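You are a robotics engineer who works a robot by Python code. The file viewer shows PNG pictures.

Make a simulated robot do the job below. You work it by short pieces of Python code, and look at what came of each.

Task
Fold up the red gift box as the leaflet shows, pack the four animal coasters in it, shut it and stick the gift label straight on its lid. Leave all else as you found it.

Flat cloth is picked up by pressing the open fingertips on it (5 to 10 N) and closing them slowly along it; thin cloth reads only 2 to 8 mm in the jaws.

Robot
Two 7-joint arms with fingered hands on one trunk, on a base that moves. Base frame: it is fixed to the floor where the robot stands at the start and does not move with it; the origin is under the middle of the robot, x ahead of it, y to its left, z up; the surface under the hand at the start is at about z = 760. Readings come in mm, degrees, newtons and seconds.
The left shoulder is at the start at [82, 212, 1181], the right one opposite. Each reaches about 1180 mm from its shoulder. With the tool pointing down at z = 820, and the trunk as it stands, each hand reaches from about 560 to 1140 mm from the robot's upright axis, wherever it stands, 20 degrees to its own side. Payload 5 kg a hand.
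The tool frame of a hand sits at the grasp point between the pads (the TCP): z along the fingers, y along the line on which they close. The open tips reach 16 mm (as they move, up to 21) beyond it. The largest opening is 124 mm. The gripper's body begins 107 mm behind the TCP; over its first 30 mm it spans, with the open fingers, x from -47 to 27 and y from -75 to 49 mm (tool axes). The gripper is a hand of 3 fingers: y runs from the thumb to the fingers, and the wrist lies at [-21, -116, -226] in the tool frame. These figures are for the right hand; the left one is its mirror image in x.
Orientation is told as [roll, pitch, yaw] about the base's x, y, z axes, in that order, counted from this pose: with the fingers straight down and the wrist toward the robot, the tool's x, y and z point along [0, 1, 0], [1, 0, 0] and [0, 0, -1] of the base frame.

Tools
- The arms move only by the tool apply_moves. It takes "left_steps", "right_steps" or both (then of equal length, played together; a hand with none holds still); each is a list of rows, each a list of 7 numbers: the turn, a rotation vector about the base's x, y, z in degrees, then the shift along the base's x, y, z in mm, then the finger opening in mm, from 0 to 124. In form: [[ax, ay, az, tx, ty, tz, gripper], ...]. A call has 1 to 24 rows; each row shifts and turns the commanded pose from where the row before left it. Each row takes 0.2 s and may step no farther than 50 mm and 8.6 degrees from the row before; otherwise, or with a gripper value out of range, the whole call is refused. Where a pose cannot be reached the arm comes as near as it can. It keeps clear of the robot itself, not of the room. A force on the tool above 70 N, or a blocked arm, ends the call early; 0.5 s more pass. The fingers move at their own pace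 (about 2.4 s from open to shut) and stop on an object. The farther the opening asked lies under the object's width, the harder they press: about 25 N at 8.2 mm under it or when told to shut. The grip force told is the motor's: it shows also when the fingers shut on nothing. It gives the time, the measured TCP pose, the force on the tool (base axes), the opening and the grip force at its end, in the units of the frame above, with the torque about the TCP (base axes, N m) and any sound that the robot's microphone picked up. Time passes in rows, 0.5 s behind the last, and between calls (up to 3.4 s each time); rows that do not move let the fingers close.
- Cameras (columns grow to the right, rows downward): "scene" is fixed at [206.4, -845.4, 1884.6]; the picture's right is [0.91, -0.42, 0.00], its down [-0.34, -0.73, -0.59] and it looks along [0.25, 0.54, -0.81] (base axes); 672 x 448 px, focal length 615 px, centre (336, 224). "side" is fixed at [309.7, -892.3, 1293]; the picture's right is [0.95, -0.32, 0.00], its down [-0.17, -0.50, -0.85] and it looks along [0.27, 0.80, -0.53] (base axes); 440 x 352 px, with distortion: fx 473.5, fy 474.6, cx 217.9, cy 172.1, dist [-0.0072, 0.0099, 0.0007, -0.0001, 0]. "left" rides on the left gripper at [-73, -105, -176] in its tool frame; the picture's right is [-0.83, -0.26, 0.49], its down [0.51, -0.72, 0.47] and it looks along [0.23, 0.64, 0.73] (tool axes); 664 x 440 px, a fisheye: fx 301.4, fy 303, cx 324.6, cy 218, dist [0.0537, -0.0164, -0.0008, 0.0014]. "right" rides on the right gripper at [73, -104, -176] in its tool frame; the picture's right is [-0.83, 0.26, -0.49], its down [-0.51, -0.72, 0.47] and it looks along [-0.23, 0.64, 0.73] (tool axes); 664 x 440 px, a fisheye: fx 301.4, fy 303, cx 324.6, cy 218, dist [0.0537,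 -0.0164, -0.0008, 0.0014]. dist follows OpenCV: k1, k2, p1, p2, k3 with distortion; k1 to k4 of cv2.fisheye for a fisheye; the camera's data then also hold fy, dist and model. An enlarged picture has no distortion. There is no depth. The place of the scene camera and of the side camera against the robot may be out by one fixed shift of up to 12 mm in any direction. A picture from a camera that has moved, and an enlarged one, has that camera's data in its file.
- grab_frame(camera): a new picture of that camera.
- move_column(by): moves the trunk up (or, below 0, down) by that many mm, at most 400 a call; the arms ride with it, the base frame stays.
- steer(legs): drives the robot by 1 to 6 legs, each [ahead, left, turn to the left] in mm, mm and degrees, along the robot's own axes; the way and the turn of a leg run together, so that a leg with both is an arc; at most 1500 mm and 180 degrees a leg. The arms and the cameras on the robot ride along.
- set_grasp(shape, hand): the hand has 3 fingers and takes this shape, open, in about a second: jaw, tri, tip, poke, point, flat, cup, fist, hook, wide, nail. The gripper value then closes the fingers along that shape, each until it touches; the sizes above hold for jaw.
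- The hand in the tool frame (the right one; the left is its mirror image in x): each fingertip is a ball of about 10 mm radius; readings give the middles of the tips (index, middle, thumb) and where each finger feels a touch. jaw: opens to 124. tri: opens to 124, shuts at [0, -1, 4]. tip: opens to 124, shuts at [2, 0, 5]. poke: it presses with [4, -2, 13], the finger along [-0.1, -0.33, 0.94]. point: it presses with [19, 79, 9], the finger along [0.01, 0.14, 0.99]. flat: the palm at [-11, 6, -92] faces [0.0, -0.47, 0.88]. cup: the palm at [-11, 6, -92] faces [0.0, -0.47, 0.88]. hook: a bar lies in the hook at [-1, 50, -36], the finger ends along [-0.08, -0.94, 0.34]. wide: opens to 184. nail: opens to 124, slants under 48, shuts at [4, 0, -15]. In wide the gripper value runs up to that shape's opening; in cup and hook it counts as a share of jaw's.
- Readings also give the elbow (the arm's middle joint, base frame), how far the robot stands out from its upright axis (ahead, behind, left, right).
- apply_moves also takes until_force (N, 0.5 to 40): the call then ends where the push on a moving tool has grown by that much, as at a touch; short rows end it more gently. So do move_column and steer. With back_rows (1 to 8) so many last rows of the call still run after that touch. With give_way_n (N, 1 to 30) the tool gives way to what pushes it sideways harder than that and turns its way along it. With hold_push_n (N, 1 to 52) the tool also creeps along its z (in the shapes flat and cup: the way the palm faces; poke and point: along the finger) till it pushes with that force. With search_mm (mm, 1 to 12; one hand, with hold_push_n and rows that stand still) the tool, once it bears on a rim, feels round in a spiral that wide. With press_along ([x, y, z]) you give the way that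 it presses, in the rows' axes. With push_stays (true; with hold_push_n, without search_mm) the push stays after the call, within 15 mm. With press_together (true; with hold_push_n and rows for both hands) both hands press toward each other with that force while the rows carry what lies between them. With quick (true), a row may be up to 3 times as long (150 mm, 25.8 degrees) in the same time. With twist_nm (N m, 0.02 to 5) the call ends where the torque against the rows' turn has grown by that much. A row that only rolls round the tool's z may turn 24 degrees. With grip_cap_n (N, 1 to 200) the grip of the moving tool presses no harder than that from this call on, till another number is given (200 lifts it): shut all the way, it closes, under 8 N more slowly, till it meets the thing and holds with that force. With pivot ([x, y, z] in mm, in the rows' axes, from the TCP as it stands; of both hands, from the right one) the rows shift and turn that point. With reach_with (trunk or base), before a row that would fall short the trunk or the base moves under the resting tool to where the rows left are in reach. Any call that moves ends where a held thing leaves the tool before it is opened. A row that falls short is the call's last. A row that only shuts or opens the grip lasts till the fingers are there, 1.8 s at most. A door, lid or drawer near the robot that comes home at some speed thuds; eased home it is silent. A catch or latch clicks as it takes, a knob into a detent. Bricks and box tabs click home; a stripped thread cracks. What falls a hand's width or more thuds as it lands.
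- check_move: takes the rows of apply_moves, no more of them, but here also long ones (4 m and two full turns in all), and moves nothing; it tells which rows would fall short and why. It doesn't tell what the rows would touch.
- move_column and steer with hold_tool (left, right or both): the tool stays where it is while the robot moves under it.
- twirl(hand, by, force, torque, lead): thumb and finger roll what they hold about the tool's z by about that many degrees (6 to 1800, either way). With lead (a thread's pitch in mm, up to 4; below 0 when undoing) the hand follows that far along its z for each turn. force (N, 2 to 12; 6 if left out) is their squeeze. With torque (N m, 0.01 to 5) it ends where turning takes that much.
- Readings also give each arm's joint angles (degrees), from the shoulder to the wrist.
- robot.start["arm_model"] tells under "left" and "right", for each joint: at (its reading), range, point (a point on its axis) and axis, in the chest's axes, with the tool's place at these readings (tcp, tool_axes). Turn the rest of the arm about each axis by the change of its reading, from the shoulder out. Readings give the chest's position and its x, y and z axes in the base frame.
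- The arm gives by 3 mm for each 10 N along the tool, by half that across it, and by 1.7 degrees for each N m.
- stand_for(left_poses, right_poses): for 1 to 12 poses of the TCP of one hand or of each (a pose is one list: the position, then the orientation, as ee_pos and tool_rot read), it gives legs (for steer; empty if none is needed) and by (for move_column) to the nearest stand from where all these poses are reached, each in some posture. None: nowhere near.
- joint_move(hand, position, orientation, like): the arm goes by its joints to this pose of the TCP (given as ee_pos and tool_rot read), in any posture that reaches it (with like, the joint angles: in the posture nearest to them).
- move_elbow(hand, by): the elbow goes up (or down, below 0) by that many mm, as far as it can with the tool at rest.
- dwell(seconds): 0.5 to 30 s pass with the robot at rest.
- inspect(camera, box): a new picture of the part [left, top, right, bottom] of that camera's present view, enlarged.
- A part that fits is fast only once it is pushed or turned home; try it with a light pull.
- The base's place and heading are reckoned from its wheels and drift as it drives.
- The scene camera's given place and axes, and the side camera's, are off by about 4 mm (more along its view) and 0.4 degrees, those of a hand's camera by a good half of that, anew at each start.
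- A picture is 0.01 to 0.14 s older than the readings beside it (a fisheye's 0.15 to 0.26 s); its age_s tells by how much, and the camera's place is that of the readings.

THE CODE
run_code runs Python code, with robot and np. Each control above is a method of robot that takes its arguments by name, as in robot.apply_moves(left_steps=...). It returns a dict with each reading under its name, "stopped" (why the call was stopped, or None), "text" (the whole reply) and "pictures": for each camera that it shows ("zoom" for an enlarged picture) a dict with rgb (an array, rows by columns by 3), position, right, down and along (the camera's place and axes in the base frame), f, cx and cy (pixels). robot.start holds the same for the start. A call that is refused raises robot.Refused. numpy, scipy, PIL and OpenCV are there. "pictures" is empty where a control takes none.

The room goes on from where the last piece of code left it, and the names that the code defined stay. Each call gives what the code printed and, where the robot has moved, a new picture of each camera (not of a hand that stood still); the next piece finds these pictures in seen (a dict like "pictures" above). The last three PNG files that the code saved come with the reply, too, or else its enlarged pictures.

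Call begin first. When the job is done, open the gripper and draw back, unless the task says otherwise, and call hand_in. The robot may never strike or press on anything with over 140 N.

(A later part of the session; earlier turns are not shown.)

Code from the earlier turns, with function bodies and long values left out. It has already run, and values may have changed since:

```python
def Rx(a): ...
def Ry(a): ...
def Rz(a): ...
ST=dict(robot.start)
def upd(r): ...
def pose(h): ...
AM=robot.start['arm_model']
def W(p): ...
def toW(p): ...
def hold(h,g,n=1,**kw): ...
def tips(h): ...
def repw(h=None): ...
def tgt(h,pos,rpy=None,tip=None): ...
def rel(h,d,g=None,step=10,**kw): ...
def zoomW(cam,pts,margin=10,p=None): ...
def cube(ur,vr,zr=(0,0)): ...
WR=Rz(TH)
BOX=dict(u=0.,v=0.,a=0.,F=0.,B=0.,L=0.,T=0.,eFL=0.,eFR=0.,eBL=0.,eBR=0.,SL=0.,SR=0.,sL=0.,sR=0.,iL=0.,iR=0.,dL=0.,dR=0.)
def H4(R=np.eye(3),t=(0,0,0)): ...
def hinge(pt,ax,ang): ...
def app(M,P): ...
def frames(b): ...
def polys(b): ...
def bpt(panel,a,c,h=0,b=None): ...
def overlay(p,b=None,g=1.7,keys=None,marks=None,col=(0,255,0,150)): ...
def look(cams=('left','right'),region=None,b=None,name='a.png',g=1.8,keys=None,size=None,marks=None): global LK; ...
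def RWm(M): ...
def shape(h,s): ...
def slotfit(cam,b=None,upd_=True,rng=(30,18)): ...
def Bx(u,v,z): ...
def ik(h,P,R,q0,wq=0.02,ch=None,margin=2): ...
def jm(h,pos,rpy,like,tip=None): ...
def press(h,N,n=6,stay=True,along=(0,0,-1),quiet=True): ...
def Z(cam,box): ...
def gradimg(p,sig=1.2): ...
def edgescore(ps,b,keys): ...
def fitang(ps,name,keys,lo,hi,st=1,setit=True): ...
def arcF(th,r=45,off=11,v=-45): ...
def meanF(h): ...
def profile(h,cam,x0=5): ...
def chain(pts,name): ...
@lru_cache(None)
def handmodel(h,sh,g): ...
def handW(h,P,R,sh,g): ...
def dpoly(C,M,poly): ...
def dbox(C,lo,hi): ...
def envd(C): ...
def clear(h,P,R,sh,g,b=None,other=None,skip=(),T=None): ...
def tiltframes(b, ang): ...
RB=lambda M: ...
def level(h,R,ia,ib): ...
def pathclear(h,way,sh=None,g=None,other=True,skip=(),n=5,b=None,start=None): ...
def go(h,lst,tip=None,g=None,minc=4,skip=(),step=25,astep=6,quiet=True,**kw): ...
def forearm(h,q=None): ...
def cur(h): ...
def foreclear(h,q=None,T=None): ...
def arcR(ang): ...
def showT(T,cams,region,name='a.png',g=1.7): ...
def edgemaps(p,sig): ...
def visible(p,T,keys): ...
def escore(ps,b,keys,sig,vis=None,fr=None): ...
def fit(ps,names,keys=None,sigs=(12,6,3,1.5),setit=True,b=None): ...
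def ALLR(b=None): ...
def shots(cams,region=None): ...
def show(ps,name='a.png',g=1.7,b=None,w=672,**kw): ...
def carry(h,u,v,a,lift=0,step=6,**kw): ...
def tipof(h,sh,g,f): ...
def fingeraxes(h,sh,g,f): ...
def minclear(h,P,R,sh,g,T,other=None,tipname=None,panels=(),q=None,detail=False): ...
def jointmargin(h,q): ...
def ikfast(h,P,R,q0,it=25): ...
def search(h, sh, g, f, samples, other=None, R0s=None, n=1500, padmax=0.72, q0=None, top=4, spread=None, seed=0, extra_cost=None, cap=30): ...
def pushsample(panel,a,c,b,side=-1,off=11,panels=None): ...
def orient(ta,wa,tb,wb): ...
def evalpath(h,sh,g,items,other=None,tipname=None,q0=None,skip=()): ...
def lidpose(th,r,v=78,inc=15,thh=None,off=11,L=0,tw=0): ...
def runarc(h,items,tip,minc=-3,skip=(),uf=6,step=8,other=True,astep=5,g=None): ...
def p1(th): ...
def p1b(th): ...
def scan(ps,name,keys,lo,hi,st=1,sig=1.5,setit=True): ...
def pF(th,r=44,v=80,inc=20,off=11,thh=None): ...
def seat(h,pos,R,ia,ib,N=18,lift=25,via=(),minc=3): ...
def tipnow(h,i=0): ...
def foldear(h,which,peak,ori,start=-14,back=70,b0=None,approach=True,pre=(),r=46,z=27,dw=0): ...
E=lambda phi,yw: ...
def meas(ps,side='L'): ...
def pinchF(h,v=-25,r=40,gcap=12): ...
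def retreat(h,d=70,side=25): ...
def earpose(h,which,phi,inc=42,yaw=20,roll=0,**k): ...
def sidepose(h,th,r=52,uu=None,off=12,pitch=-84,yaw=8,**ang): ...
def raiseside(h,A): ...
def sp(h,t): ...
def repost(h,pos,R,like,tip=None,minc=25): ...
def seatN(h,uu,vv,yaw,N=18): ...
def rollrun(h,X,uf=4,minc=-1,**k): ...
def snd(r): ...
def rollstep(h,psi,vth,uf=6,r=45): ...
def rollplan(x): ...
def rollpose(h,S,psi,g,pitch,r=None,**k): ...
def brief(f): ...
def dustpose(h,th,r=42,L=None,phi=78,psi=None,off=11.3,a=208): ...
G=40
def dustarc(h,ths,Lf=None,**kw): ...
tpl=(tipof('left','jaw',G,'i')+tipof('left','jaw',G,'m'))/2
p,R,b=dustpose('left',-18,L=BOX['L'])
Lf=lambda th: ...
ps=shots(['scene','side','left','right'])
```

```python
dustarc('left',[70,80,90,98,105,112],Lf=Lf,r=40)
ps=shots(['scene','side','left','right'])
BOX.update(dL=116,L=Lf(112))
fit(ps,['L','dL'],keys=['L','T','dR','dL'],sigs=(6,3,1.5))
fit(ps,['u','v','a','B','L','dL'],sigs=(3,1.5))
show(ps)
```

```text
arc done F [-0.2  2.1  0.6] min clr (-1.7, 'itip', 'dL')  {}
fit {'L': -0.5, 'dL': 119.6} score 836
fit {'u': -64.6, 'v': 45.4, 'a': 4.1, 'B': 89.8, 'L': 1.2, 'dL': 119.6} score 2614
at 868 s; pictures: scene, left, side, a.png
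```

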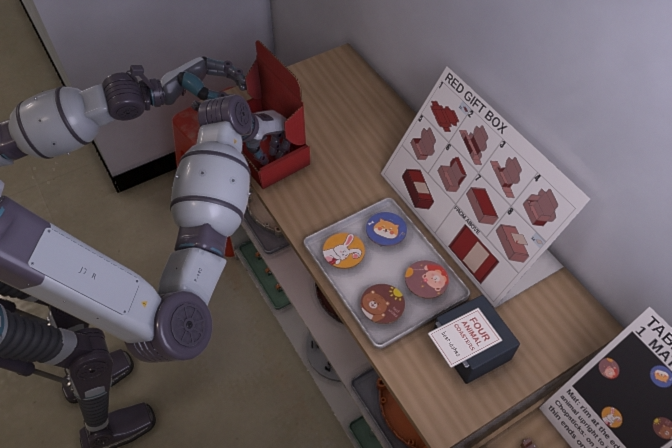

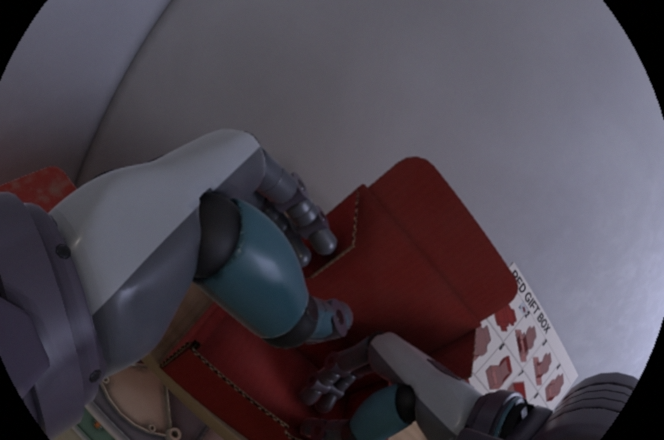

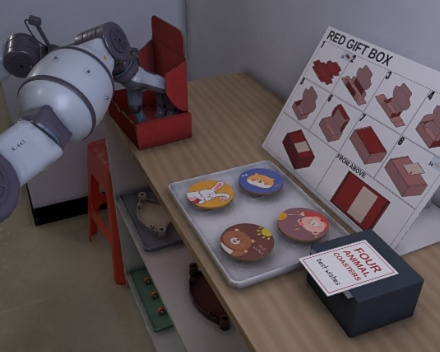

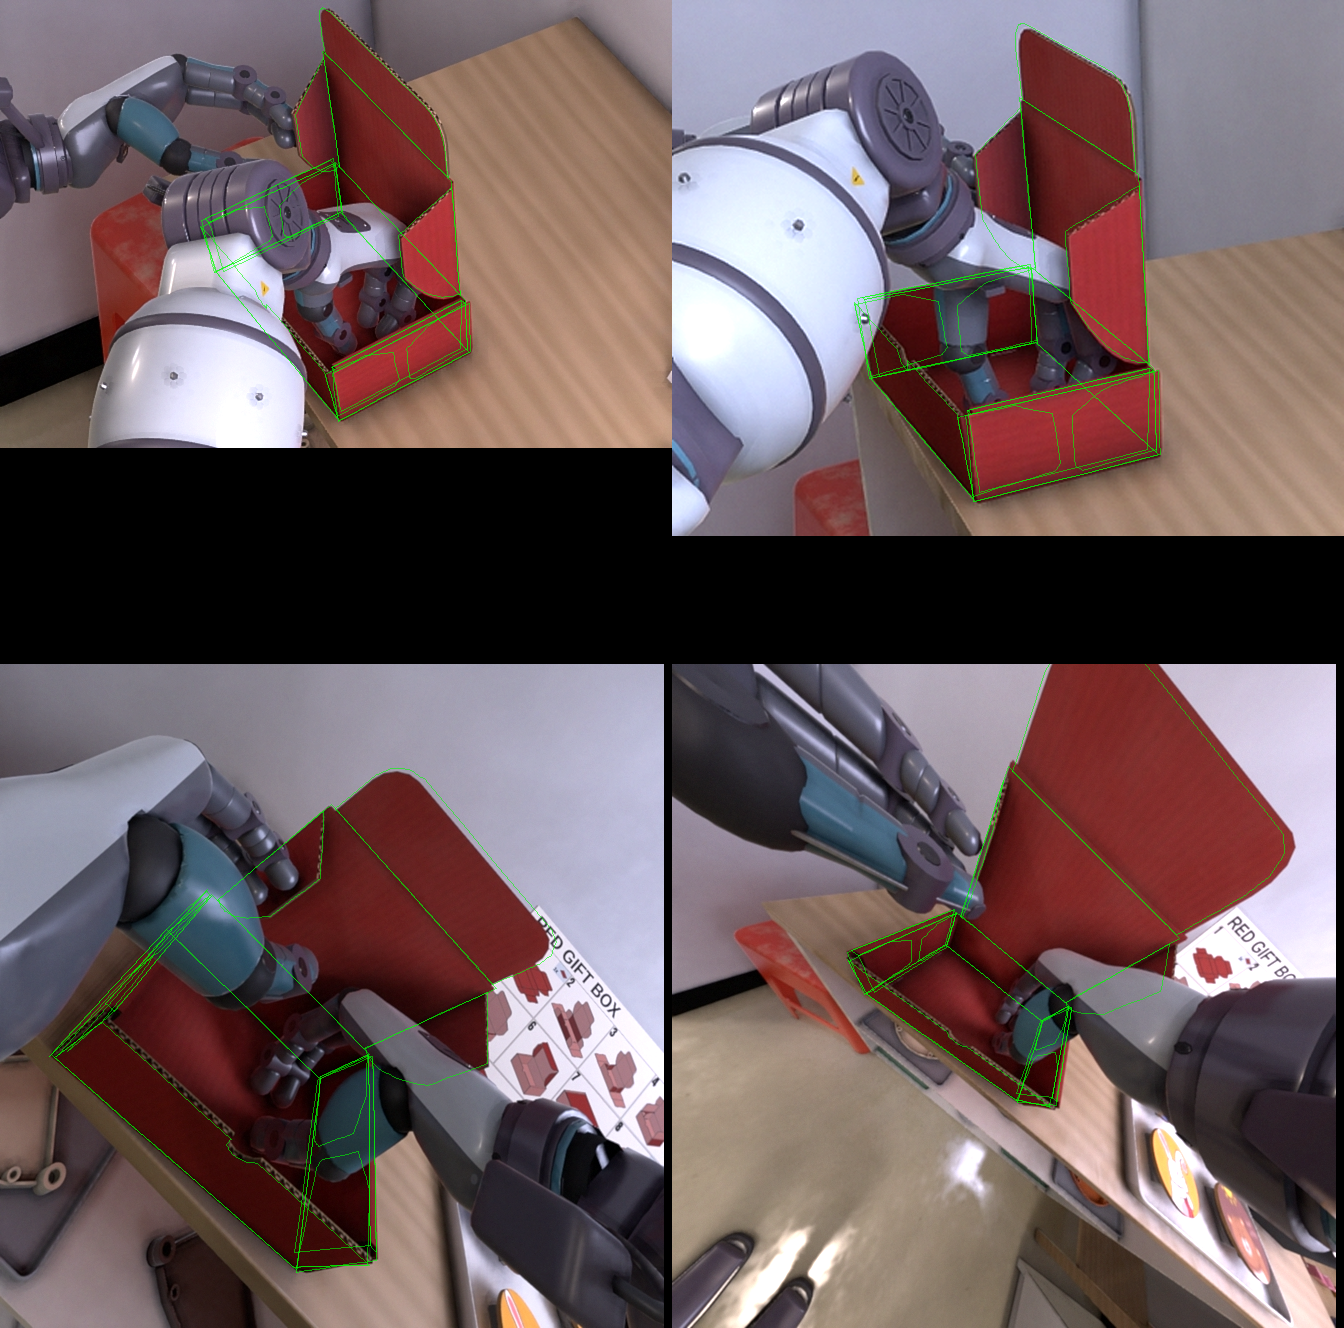

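```python
rel('left',[0,60,0],step=8,quiet=True)
ps=shots(['scene','side','left','right'])
BOX.update(dL=86)
fit(ps,['L','dL'],keys=['L','T','dR','dL'],sigs=(6,3,1.5))
fit(ps,['u','v','a','B','L','dL','dR','T'],sigs=(3,1.5))
show(ps)
```

```text
fit {'L': 0.4, 'dL': 79.4} score 1015
fit {'u': -63.3, 'v': 46.1, 'a': 4.2, 'B': 90.4, 'L': -0.2, 'dL': 80.2, 'dR': 85.9, 'T': 2.9} score 2848
at 870 s; pictures: scene, left, side, a.png
```

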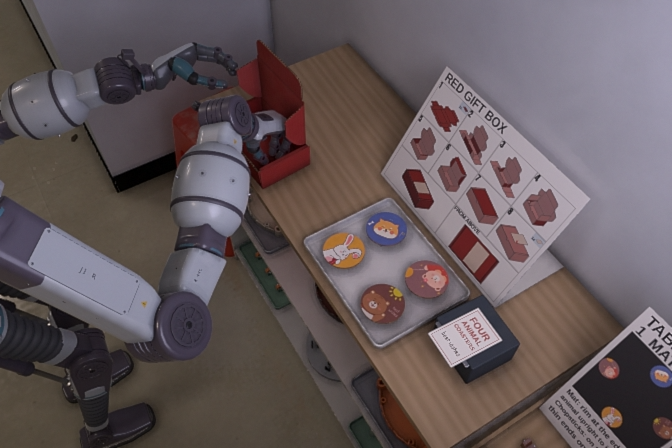

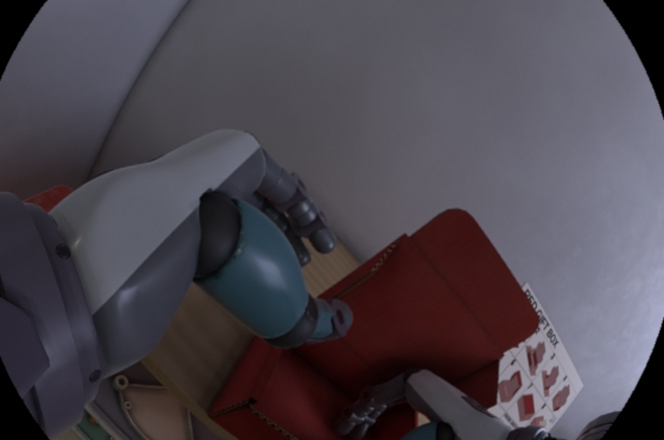

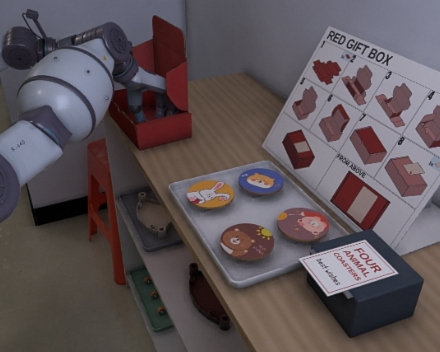

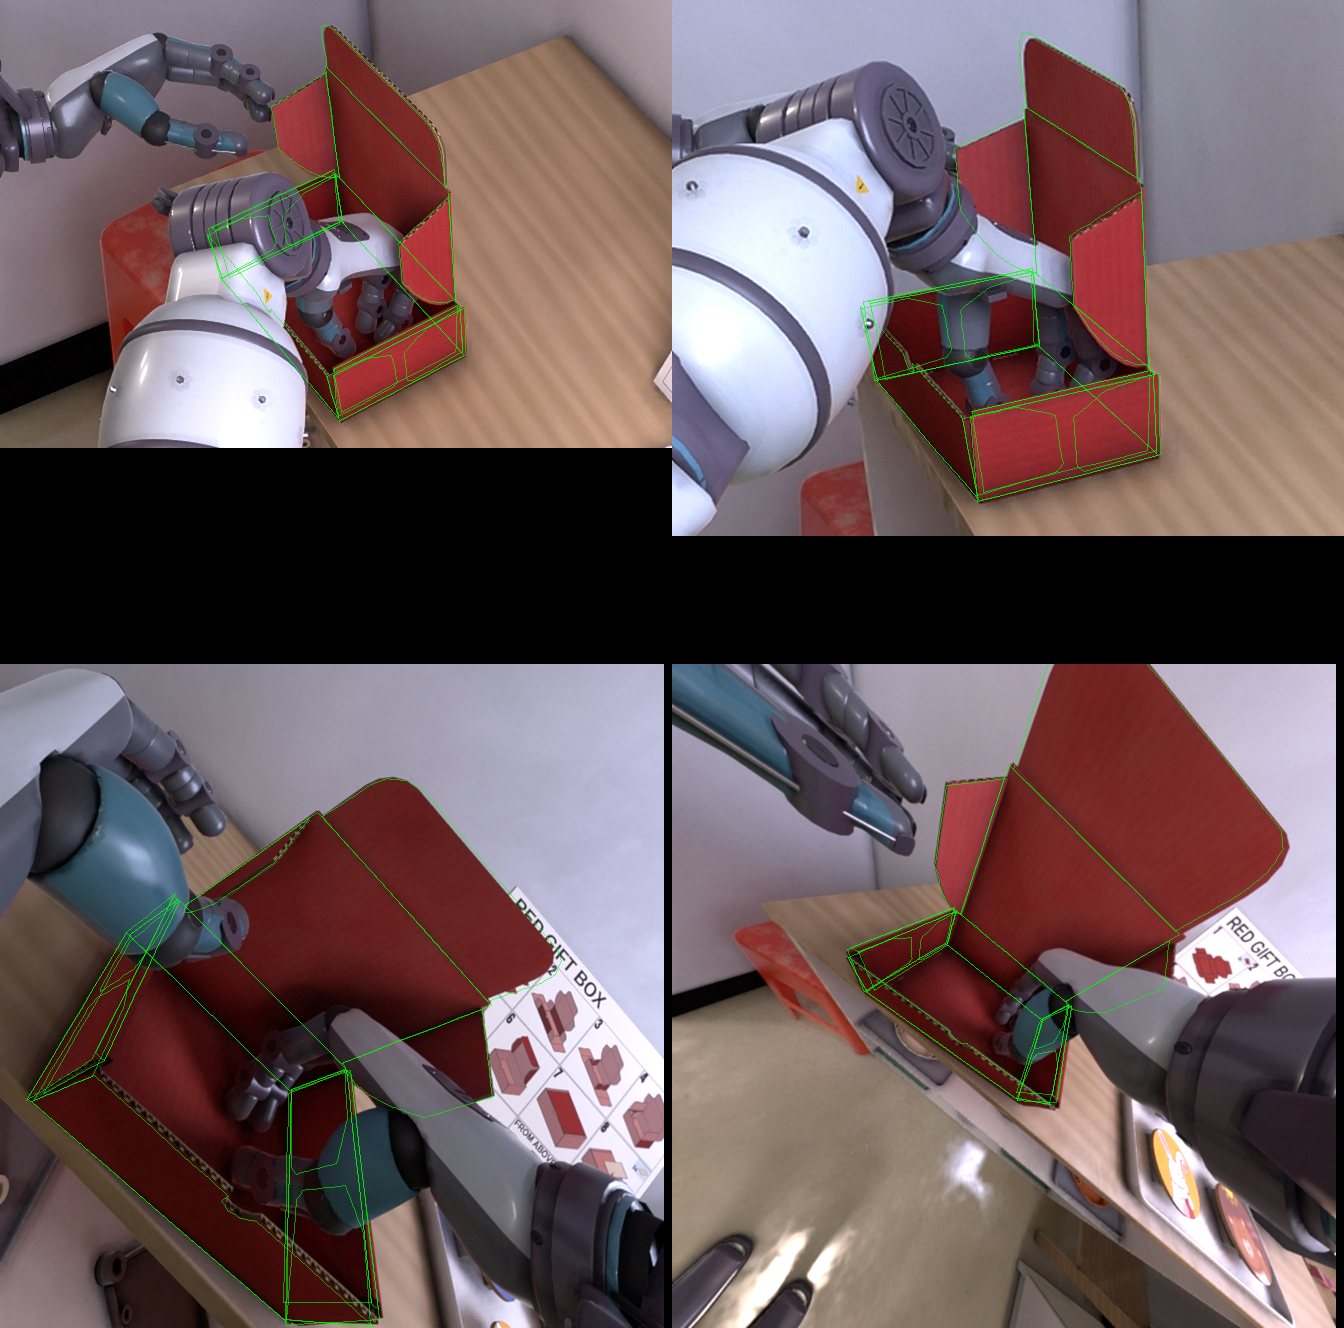

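```python
Lf=lambda th: 1.5-(BOX['B']-90)
dustarc('left',[72,90,100,108,115,122],Lf=Lf,r=38)
ps=shots(['scene','side','left'])
BOX.update(dL=127)
fit(ps,['u','v','L','dL'],sigs=(4,2,1.5))
rel('left',[0,65,0],step=8,quiet=True)
ps=shots(['scene','side','left','right'])
BOX.update(dL=86)
fit(ps,['L','dL'],keys=['L','T','dR','dL'],sigs=(6,3,1.5))
fit(ps,['u','v','a','B','L','dL','dR','T'],sigs=(3,1.5))
show(ps)
```

```text
arc done F [-0.5  2.3  0.3] min clr (-1.6, 'itip', 'dL')  {}
fit {'u': -63.1, 'v': 46.0, 'L': 0.3, 'dL': 126.2} score 2016
fit {'L': -0.2, 'dL': 87.1} score 1045
fit {'u': -63.2, 'v': 45.7, 'a': 4.0, 'B': 90.8, 'L': -0.9, 'dL': 86.6, 'dR': 84.7, 'T': 3.3} score 2829
at 876 s; pictures: scene, left, side, a.png
```

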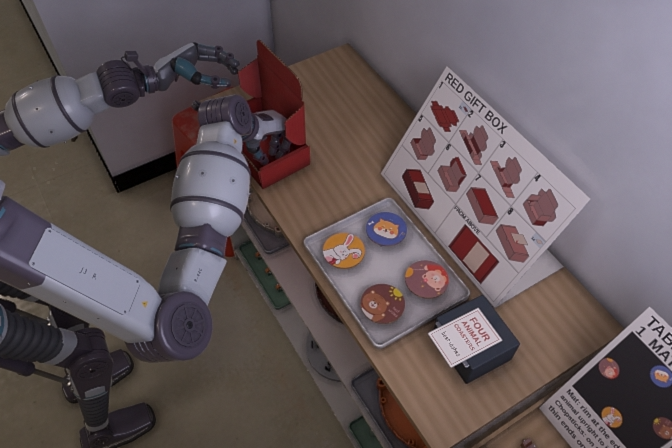

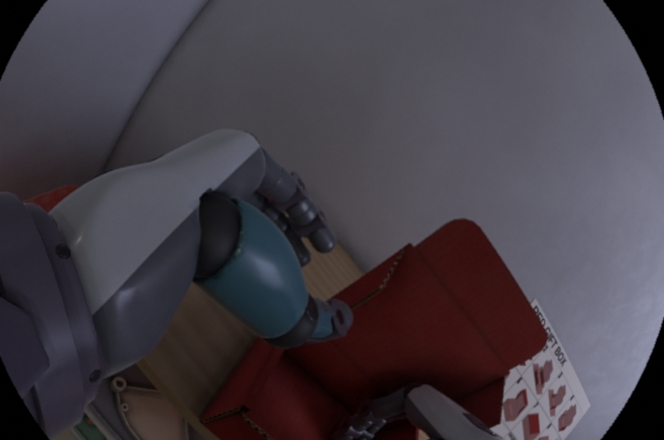

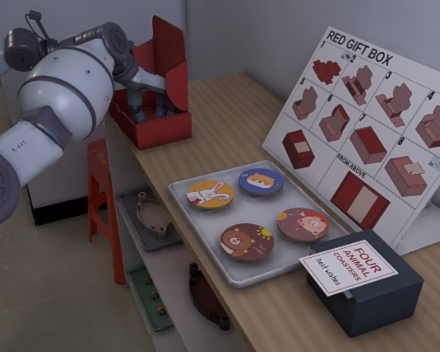

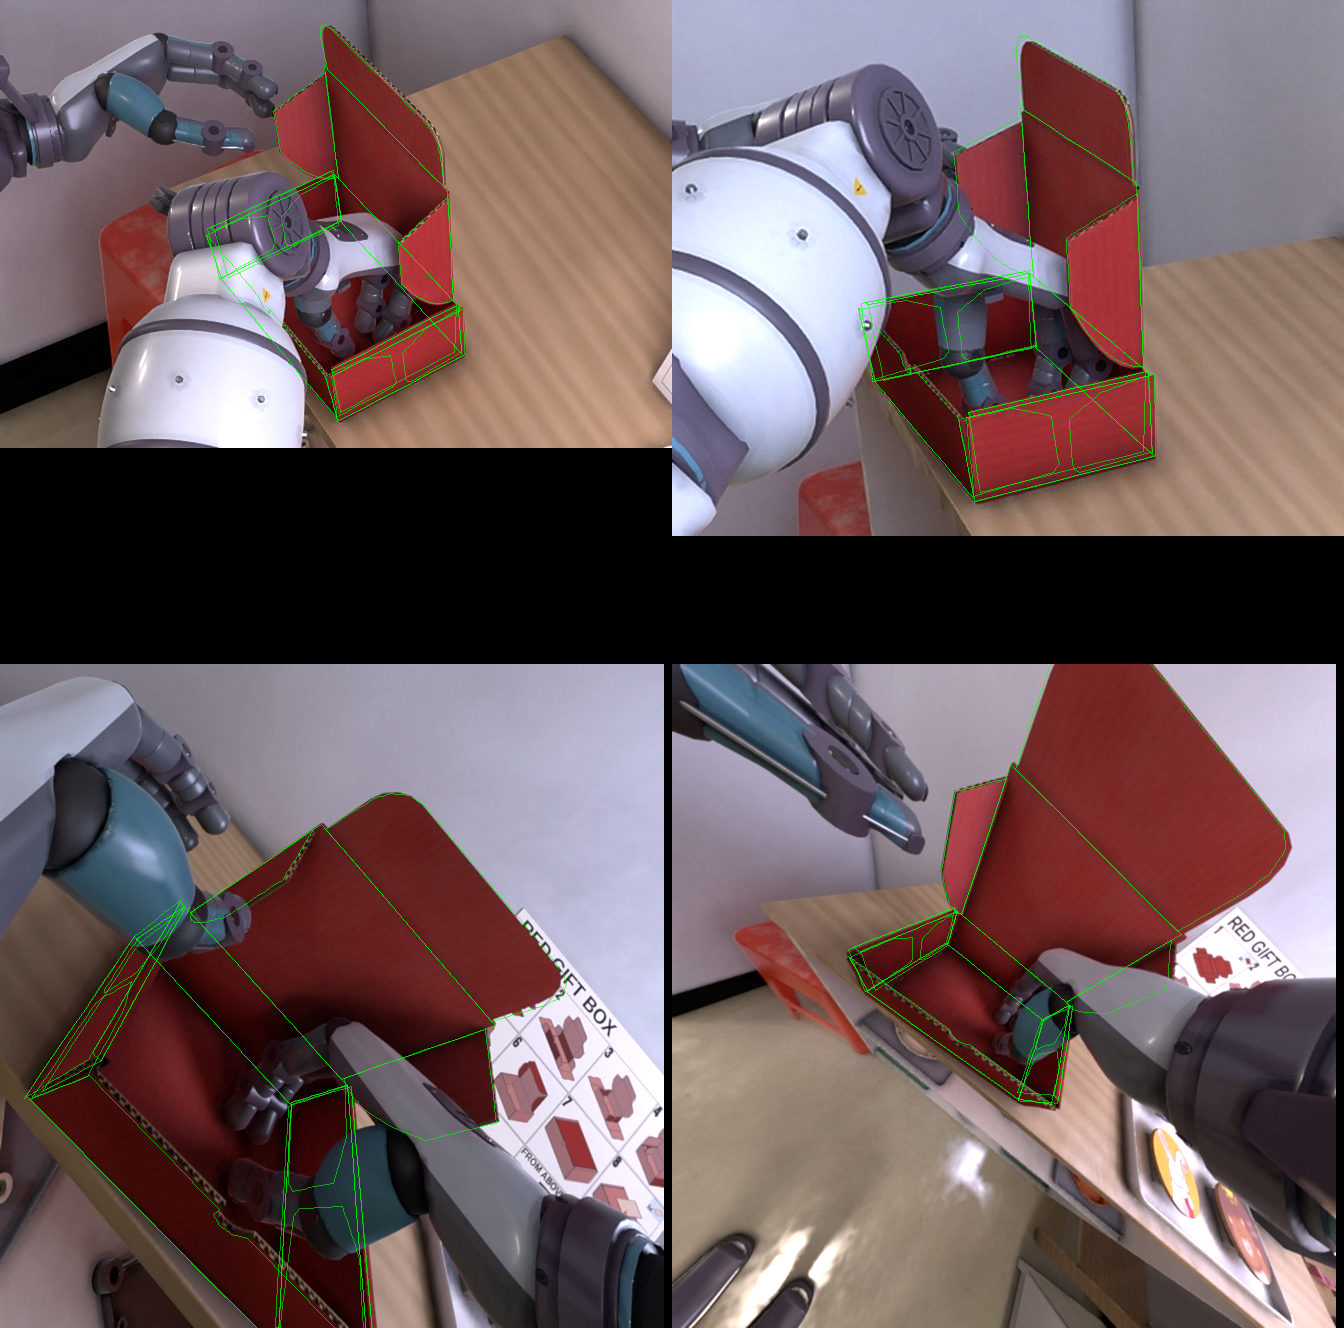

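```python
def tuckpose(lam,T,lag=0,r=41,v=40,roll=40):
    b=dict(BOX); b['L']=lam-(b['B']-90); b['T']=T
    return bpt('T',261+r,v,0,b), RB(Ry(-(lam+T+lag))@Rx(-roll)), b
TK=[(0,3,0),(0,15,8),(-5,30,10),(-12,45,10),(-22,60,10),(-33,75,10),(-43,88,10),(-50,98,10)]
for roll in (30,45):
    q=np.array(ST['left_joint angles'],float); print('roll',roll)
    for lam,T,lag in TK:
        p,R,b=tuckpose(lam,T,lag,roll=roll); P,R=tgt('left',p,R,np.array([0,0,4.]))
        res=ikfast('left',P,R,q); q=res[0]
        c=[x for x in clear('left',P,R,'jaw',2,b=b,other=cur('right')) if not (x[1] in('itip','mtip','ttip') and x[2]=='T')]
        print(lam,T,np.round(toW(P)),np.round(q),np.round(res[1],1),c[:4],foreclear('left',q,frames(b))[:1])
```

```text
roll 30
0 3 [ -3.  92. 240.] [ 55.  44. -41. 117.  39. -65.  68.] 0.0 [(10.1, 'thumb', 'T'), (11.6, 'index', 'T'), (15.6, 'middle', 'T'), (23.2, 'mtip', 'L')] [(201, 'T')]
0 15 [-13.  91. 238.] [ 45.  46. -40. 123.  15. -51.  72.] 0.0 [(9.3, 'index', 'T'), (12.4, 'thumb', 'T'), (14.8, 'middle', 'T'), (25.1, 'mtip', 'L')] [(212, 'T')]
-5 30 [ -8.  92. 235.] [ 38.  44. -37. 123.  -2. -42.  74.] 0.0 [(8.7, 'index', 'T'), (12.9, 'thumb', 'T'), (14.5, 'middle', 'T'), (25.6, 'mtip', 'L')] [(210, 'dL')]
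-12 45 [  2.  92. 229.] [ 33.  40. -34. 120. -13. -34.  75.] 0.0 [(8.7, 'index', 'T'), (12.9, 'thumb', 'T'), (14.5, 'middle', 'T'), (25.6, 'mtip', 'L')] [(205, 'SL')]
-22 60 [ 21.  94. 220.] [ 31.  37. -31. 116. -20. -27.  76.] 0.0 [(8.7, 'index', 'T'), (12.9, 'thumb', 'T'), (14.5, 'middle', 'T'), (25.6, 'mtip', 'L')] [(178, 'SL')]
-33 75 [ 40.  95. 207.] [ 29.  32. -28. 111. -27. -20.  77.] 0.0 [(8.7, 'index', 'T'), (12.9, 'thumb', 'T'), (14.5, 'middle', 'T'), (25.6, 'mtip', 'L')] [(148, 'SL')]
-43 88 [ 57.  96. 191.] [ 28.  28. -25. 107. -32. -14.  77.] 0.0 [(8.7, 'index', 'T'), (12.9, 'thumb', 'T'), (14.5, 'middle', 'T'), (25.6, 'mtip', 'L')] [(121, 'SL')]
-50 98 [ 66.  97. 178.] [ 26.  23. -20. 103. -37.  -7.  76.] 0.0 [(8.7, 'index', 'T'), (12.9, 'thumb', 'T'), (14.5, 'middle', 'T'), (23.5, 'thumb', 'dL')] [(99, 'SL')]
roll 45
0 3 [ -3.  93. 239.] [ 52.  50. -43. 115.  47. -45.  72.] 0.0 [(10.1, 'thumb', 'T'), (11.6, 'index', 'T'), (15.6, 'middle', 'T'), (20.2, 'mtip', 'L')] [(209, 'T')]
0 15 [-12.  92. 237.] [ 41.  49. -38. 119.  22. -32.  75.] 0.0 [(9.3, 'index', 'T'), (11.9, 'thumb', 'T'), (15.5, 'middle', 'T'), (22.3, 'mtip', 'L')] [(213, 'dL')]
-5 30 [ -8.  93. 234.] [ 34.  45. -33. 118.   8. -22.  74.] 0.0 [(8.8, 'index', 'T'), (12.3, 'thumb', 'T'), (15.4, 'middle', 'T'), (22.9, 'mtip', 'L')] [(205, 'dL')]
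-12 45 [  2.  93. 229.] [ 30.  41. -29. 114.   1. -14.  71.] 0.0 [(8.8, 'index', 'T'), (12.3, 'thumb', 'T'), (15.4, 'middle', 'T'), (22.9, 'mtip', 'L')] [(195, 'SL')]
-22 60 [ 21.  95. 220.] [ 30.  37. -27. 110.  -3.  -8.  69.] 0.0 [(8.8, 'index', 'T'), (12.3, 'thumb', 'T'), (15.4, 'middle', 'T'), (22.9, 'mtip', 'L')] [(171, 'SL')]
-33 75 [ 41.  96. 206.] [ 30.  34. -26. 105.  -6.  -2.  67.] 0.0 [(8.8, 'index', 'T'), (12.3, 'thumb', 'T'), (15.4, 'middle', 'T'), (20.2, 'thumb', 'dL')] [(147, 'SL')]
-43 88 [ 57.  97. 191.] [ 30.  31. -25. 100.  -8.   4.  65.] 0.0 [(8.8, 'index', 'T'), (12.3, 'thumb', 'T'), (14.6, 'thumb', 'dL'), (15.4, 'middle', 'T')] [(127, 'SL')]
-50 98 [ 67.  98. 177.] [ 30.  28. -24.  96.  -9.   9.  63.] 0.0 [(7.6, 'thumb', 'dL'), (8.8, 'index', 'T'), (12.3, 'thumb', 'T'), (15.4, 'middle', 'T')] [(107, 'table')]
at 876 s; pictures: none, as the robot has not moved
```

```python
print([j['range'] for j in robot.start['arm_model']['left']['joints']] if 'joints' in robot.start['arm_model']['left'] else AM['left'])
tz=np.array([0,0,4.])
lam0=BOX['B']+BOX['L']-90
p,R,b=tuckpose(lam0,BOX['T'],0,roll=38)
zt=WR.T@R[:,2]
print(p,zt)
go('left',[(Bx(10,190,230),RB(Rz(10)@Rx(-60))),(p-zt*75,R)],tip=tz,g=26,minc=10)
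go('left',[(p,R)],tip=tz,g=26,minc=3,step=10,until_force=3)
print(ST['left_joint angles'],tips('left'))
ps=shots(['scene','side','left'])
show(ps)
```

```text
{'at': [72.19, 16.42, -26.89, 118.0, 17.91, -113.07, 34.1], 'range': [[-66.0, 170.0], [-23.0, 147.0], [-147.0, 147.0], [2.0, 144.0], [-164.0, 164.0], [-115.0, 115.0], [-172.0, 172.0]], 'point': [[20.0, 127.9, 0.0], [20.0, 211.7, 0.0], [151.1, 252.3, -42.1], [471.1, 331.3, -111.3], [495.3, 260.1, 13.6], [471.2, 105.2, 269.7], [522.2, 105.2, 249.3]], 'axis': [[0.0, -1.0, 0.0], [0.3059, 0.0, 0.9521], [-0.9132, -0.2826, 0.2934], [0.1016, -0.8555, -0.5077], [0.0803, 0.5158, -0.8529], [-0.2083, -0.8281, -0.5204], [-0.9283, -0.0002, 0.3718]], 'slides': [False, False, False, False, False, False, False], 'tcp': [687.0, 83.9, 136.7], 'tool_axes': [[-0.0002, 1.0, -0.0001], [0.8556, 0.0003, 0.5176], [0.5176, 0.0, -0.8556]]}
[ -2.6  90.1 236.2] [ 0.1 -0.6 -0.8]
[55.9, 49.5, -44.7, 116.5, 43.4, -52.6, 72.2] [[ 21.2  84.3 243.5]
 [ 19.8 103.8 228.1]
 [-26.1  88.5 236.6]]
at 882 s; pictures: scene, left, side, a.png
```

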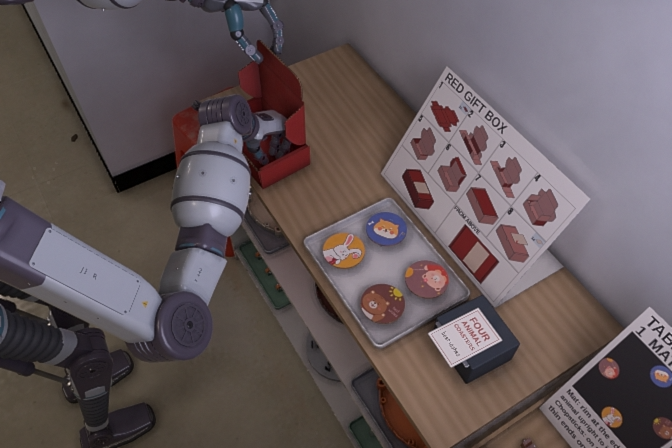

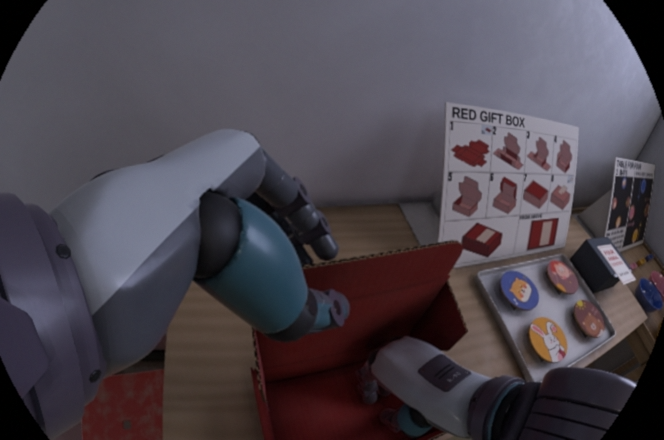

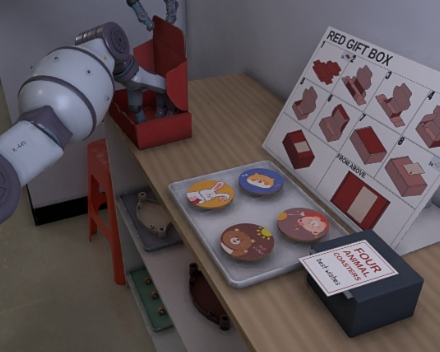

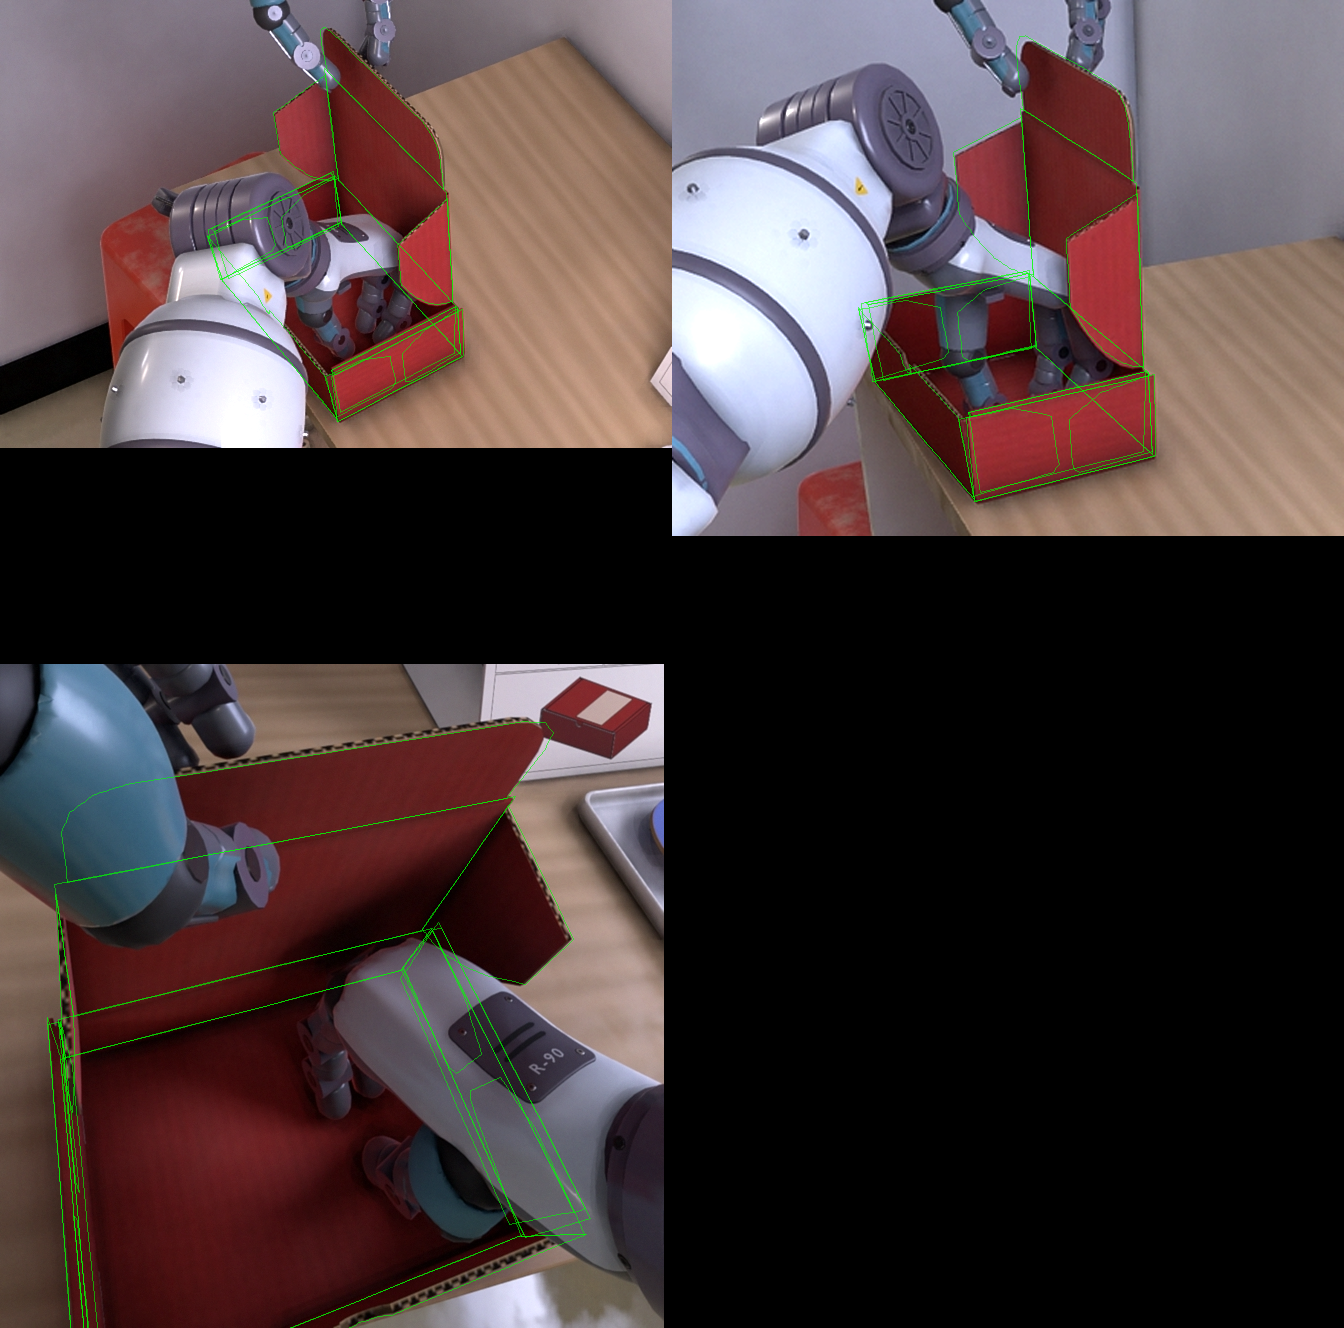

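```python
r=hold('left',0,1); r=hold('left',0,4); repw('left'); print(snd(r))
def tuckrun(lst,uf=9):
    it=[tuckpose(lam,T,lag,roll=38) for lam,T,lag in lst]
    runarc('left',it,tz,minc=-6,uf=uf,step=6,astep=4)
tuckrun([(0,8,4),(0,16,8),(-5,30,10),(-12,45,10)])
repw('right')
ps=shots(['scene','side','left'])
BOX.update(L=-12-(BOX['B']-90),T=45)
fit(ps,['L','T'],keys=['L','T','dR','dL'],sigs=(6,3,1.5))
fit(ps,['u','v','a','B','L','T'],sigs=(3,1.5))
show(ps)
```

```text
left W [ -4.9  91.1 240.3] rpy [-38.4  -3.3   3.9] F [ 1.3 -3.1  0.9] w 0.0 ff 25.3 jaw 
   tips [[2.2, 85.8, 240.4], [1.9, 100.7, 228.7], [-15.5, 89.6, 237.0]] elb [-433.  561.  310.] q [ 56  49 -45 116  43 -53  72]
{'left_touch': [[-4.5, 0.3, 3.6], [15.4, -0.3, 3.0], [0.6, -3.0, 2.7]]}
arc done F [-1.7 -1.4  0.6] min clr (-1.7, 'itip', 'T') stopped in row 12 (left hand): the force on the tool changed {}
right W [-64.9   2.9  20.8] rpy [ 0.5 -0.4 14. ] F [ 4.   0.6 19.7] w 15.6 ff 0.1 jaw 
   tips [[-50.5, 14.5, 17.4], [-45.1, -8.3, 15.7], [-80.7, -1.8, 18.8]] elb [-452. -384.  172.] q [ 46  25 -51 106  14 -73  40]
fit {'L': -5.2, 'T': 23.9} score 587
fit {'u': -58.9, 'v': 42.3, 'a': 1.4, 'B': 91.1, 'L': -4.2, 'T': 20.9} score 1803
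at 889 s; pictures: scene, left, side, a.png
```

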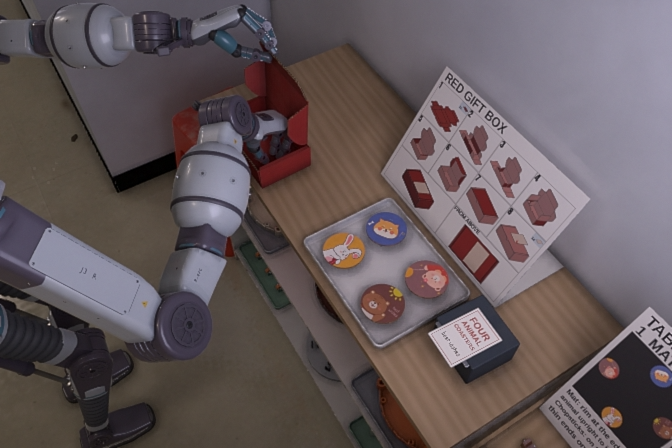

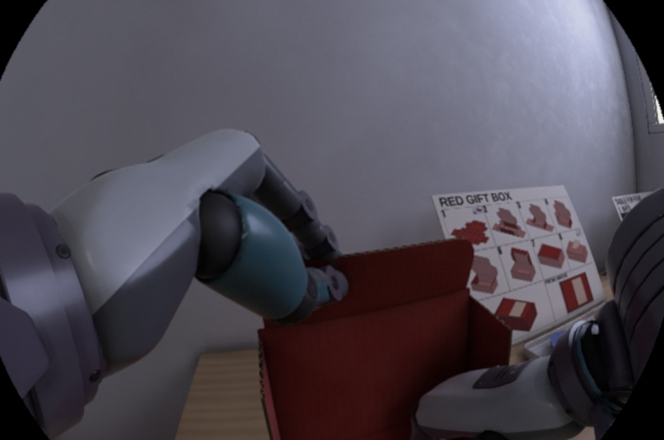

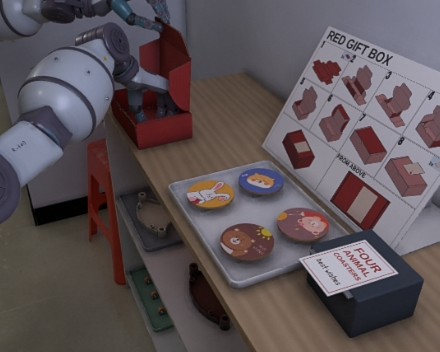

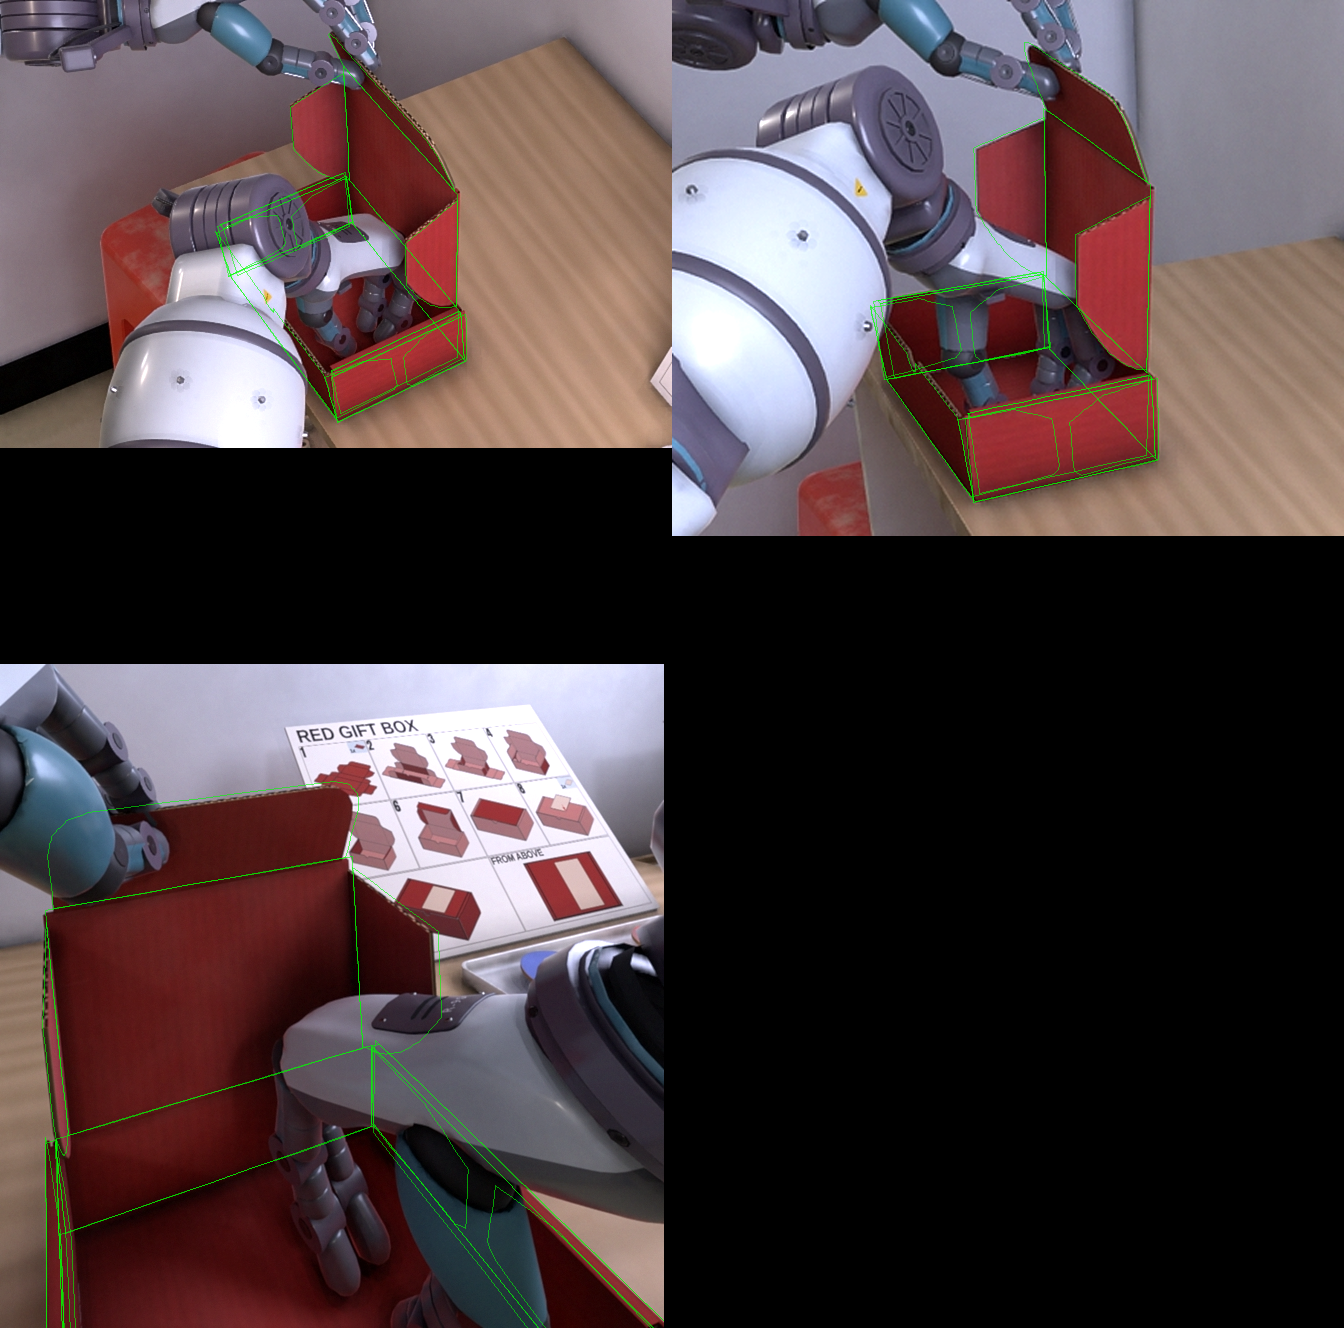

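```python
r=upd(robot.dwell(seconds=0.6))
print(ST['left_force'],ST['left_torque'],ST['right_force'],ST['right_torque'],ST.get('left_touch'))
repw('left'); repw('right')
def inpanel(pn,X,b=None):
    o=bpt(pn,0,0,0,b); A=np.c_[bpt(pn,1,0,0,b)-o,bpt(pn,0,1,0,b)-o,bpt(pn,0,0,1,b)-o]
    return (np.asarray(X)-o)@A
ps=shots(['scene','side','left','right'])
fit(ps,['u','v','a','B','L','T'],sigs=(3,1.5))
print(inpanel('T',tips('left'))-[261,0,0])
P,R=pose('left'); print(inpanel('T',toW(P+R@tz))-[261,0,0])
show(ps)
```

```text
[-1.0, -0.7, 0.1] [-0.12, 0.29, 0.1] [3.7, 1.6, 19.3] [-0.02, 0.27, -0.02] [[-11.8, 4.8, 2.0], [14.0, -0.7, 1.4], [-2.9, -1.5, 4.9]]
left W [  1.2  92.2 235. ] rpy [-38.6 -41.7   4.7] F [-1.1 -0.6  0.1] w 0.0 ff 25.2 jaw 
   tips [[8.3, 80.9, 242.7], [13.1, 102.2, 229.6], [-4.9, 87.7, 230.7]] elb [-530.  526.  208.] q [ 33  42 -32 118  -6 -25  77]
right W [-65.1   3.1  18.5] rpy [ 0.6 -0.4 13.9] F [ 3.9  1.2 19.3] w 13.9 ff 0.0 jaw 
   tips [[-51.1, 15.3, 13.6], [-45.3, -8.2, 13.4], [-80.9, -1.7, 16.5]] elb [-452. -384.  172.] q [ 46  25 -51 106  14 -73  40]
fit {'u': -59.4, 'v': 42.9, 'a': 1.4, 'B': 89.3, 'L': -1.6, 'T': 19.4} score 2536
[[ 46.6  36.3 -10.2]
 [ 32.5  57.5 -11.4]
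 [ 39.   43.5   5.8]]
[38.3 45.4 -2.8]
at 889 s; pictures: scene, side, a.png
```

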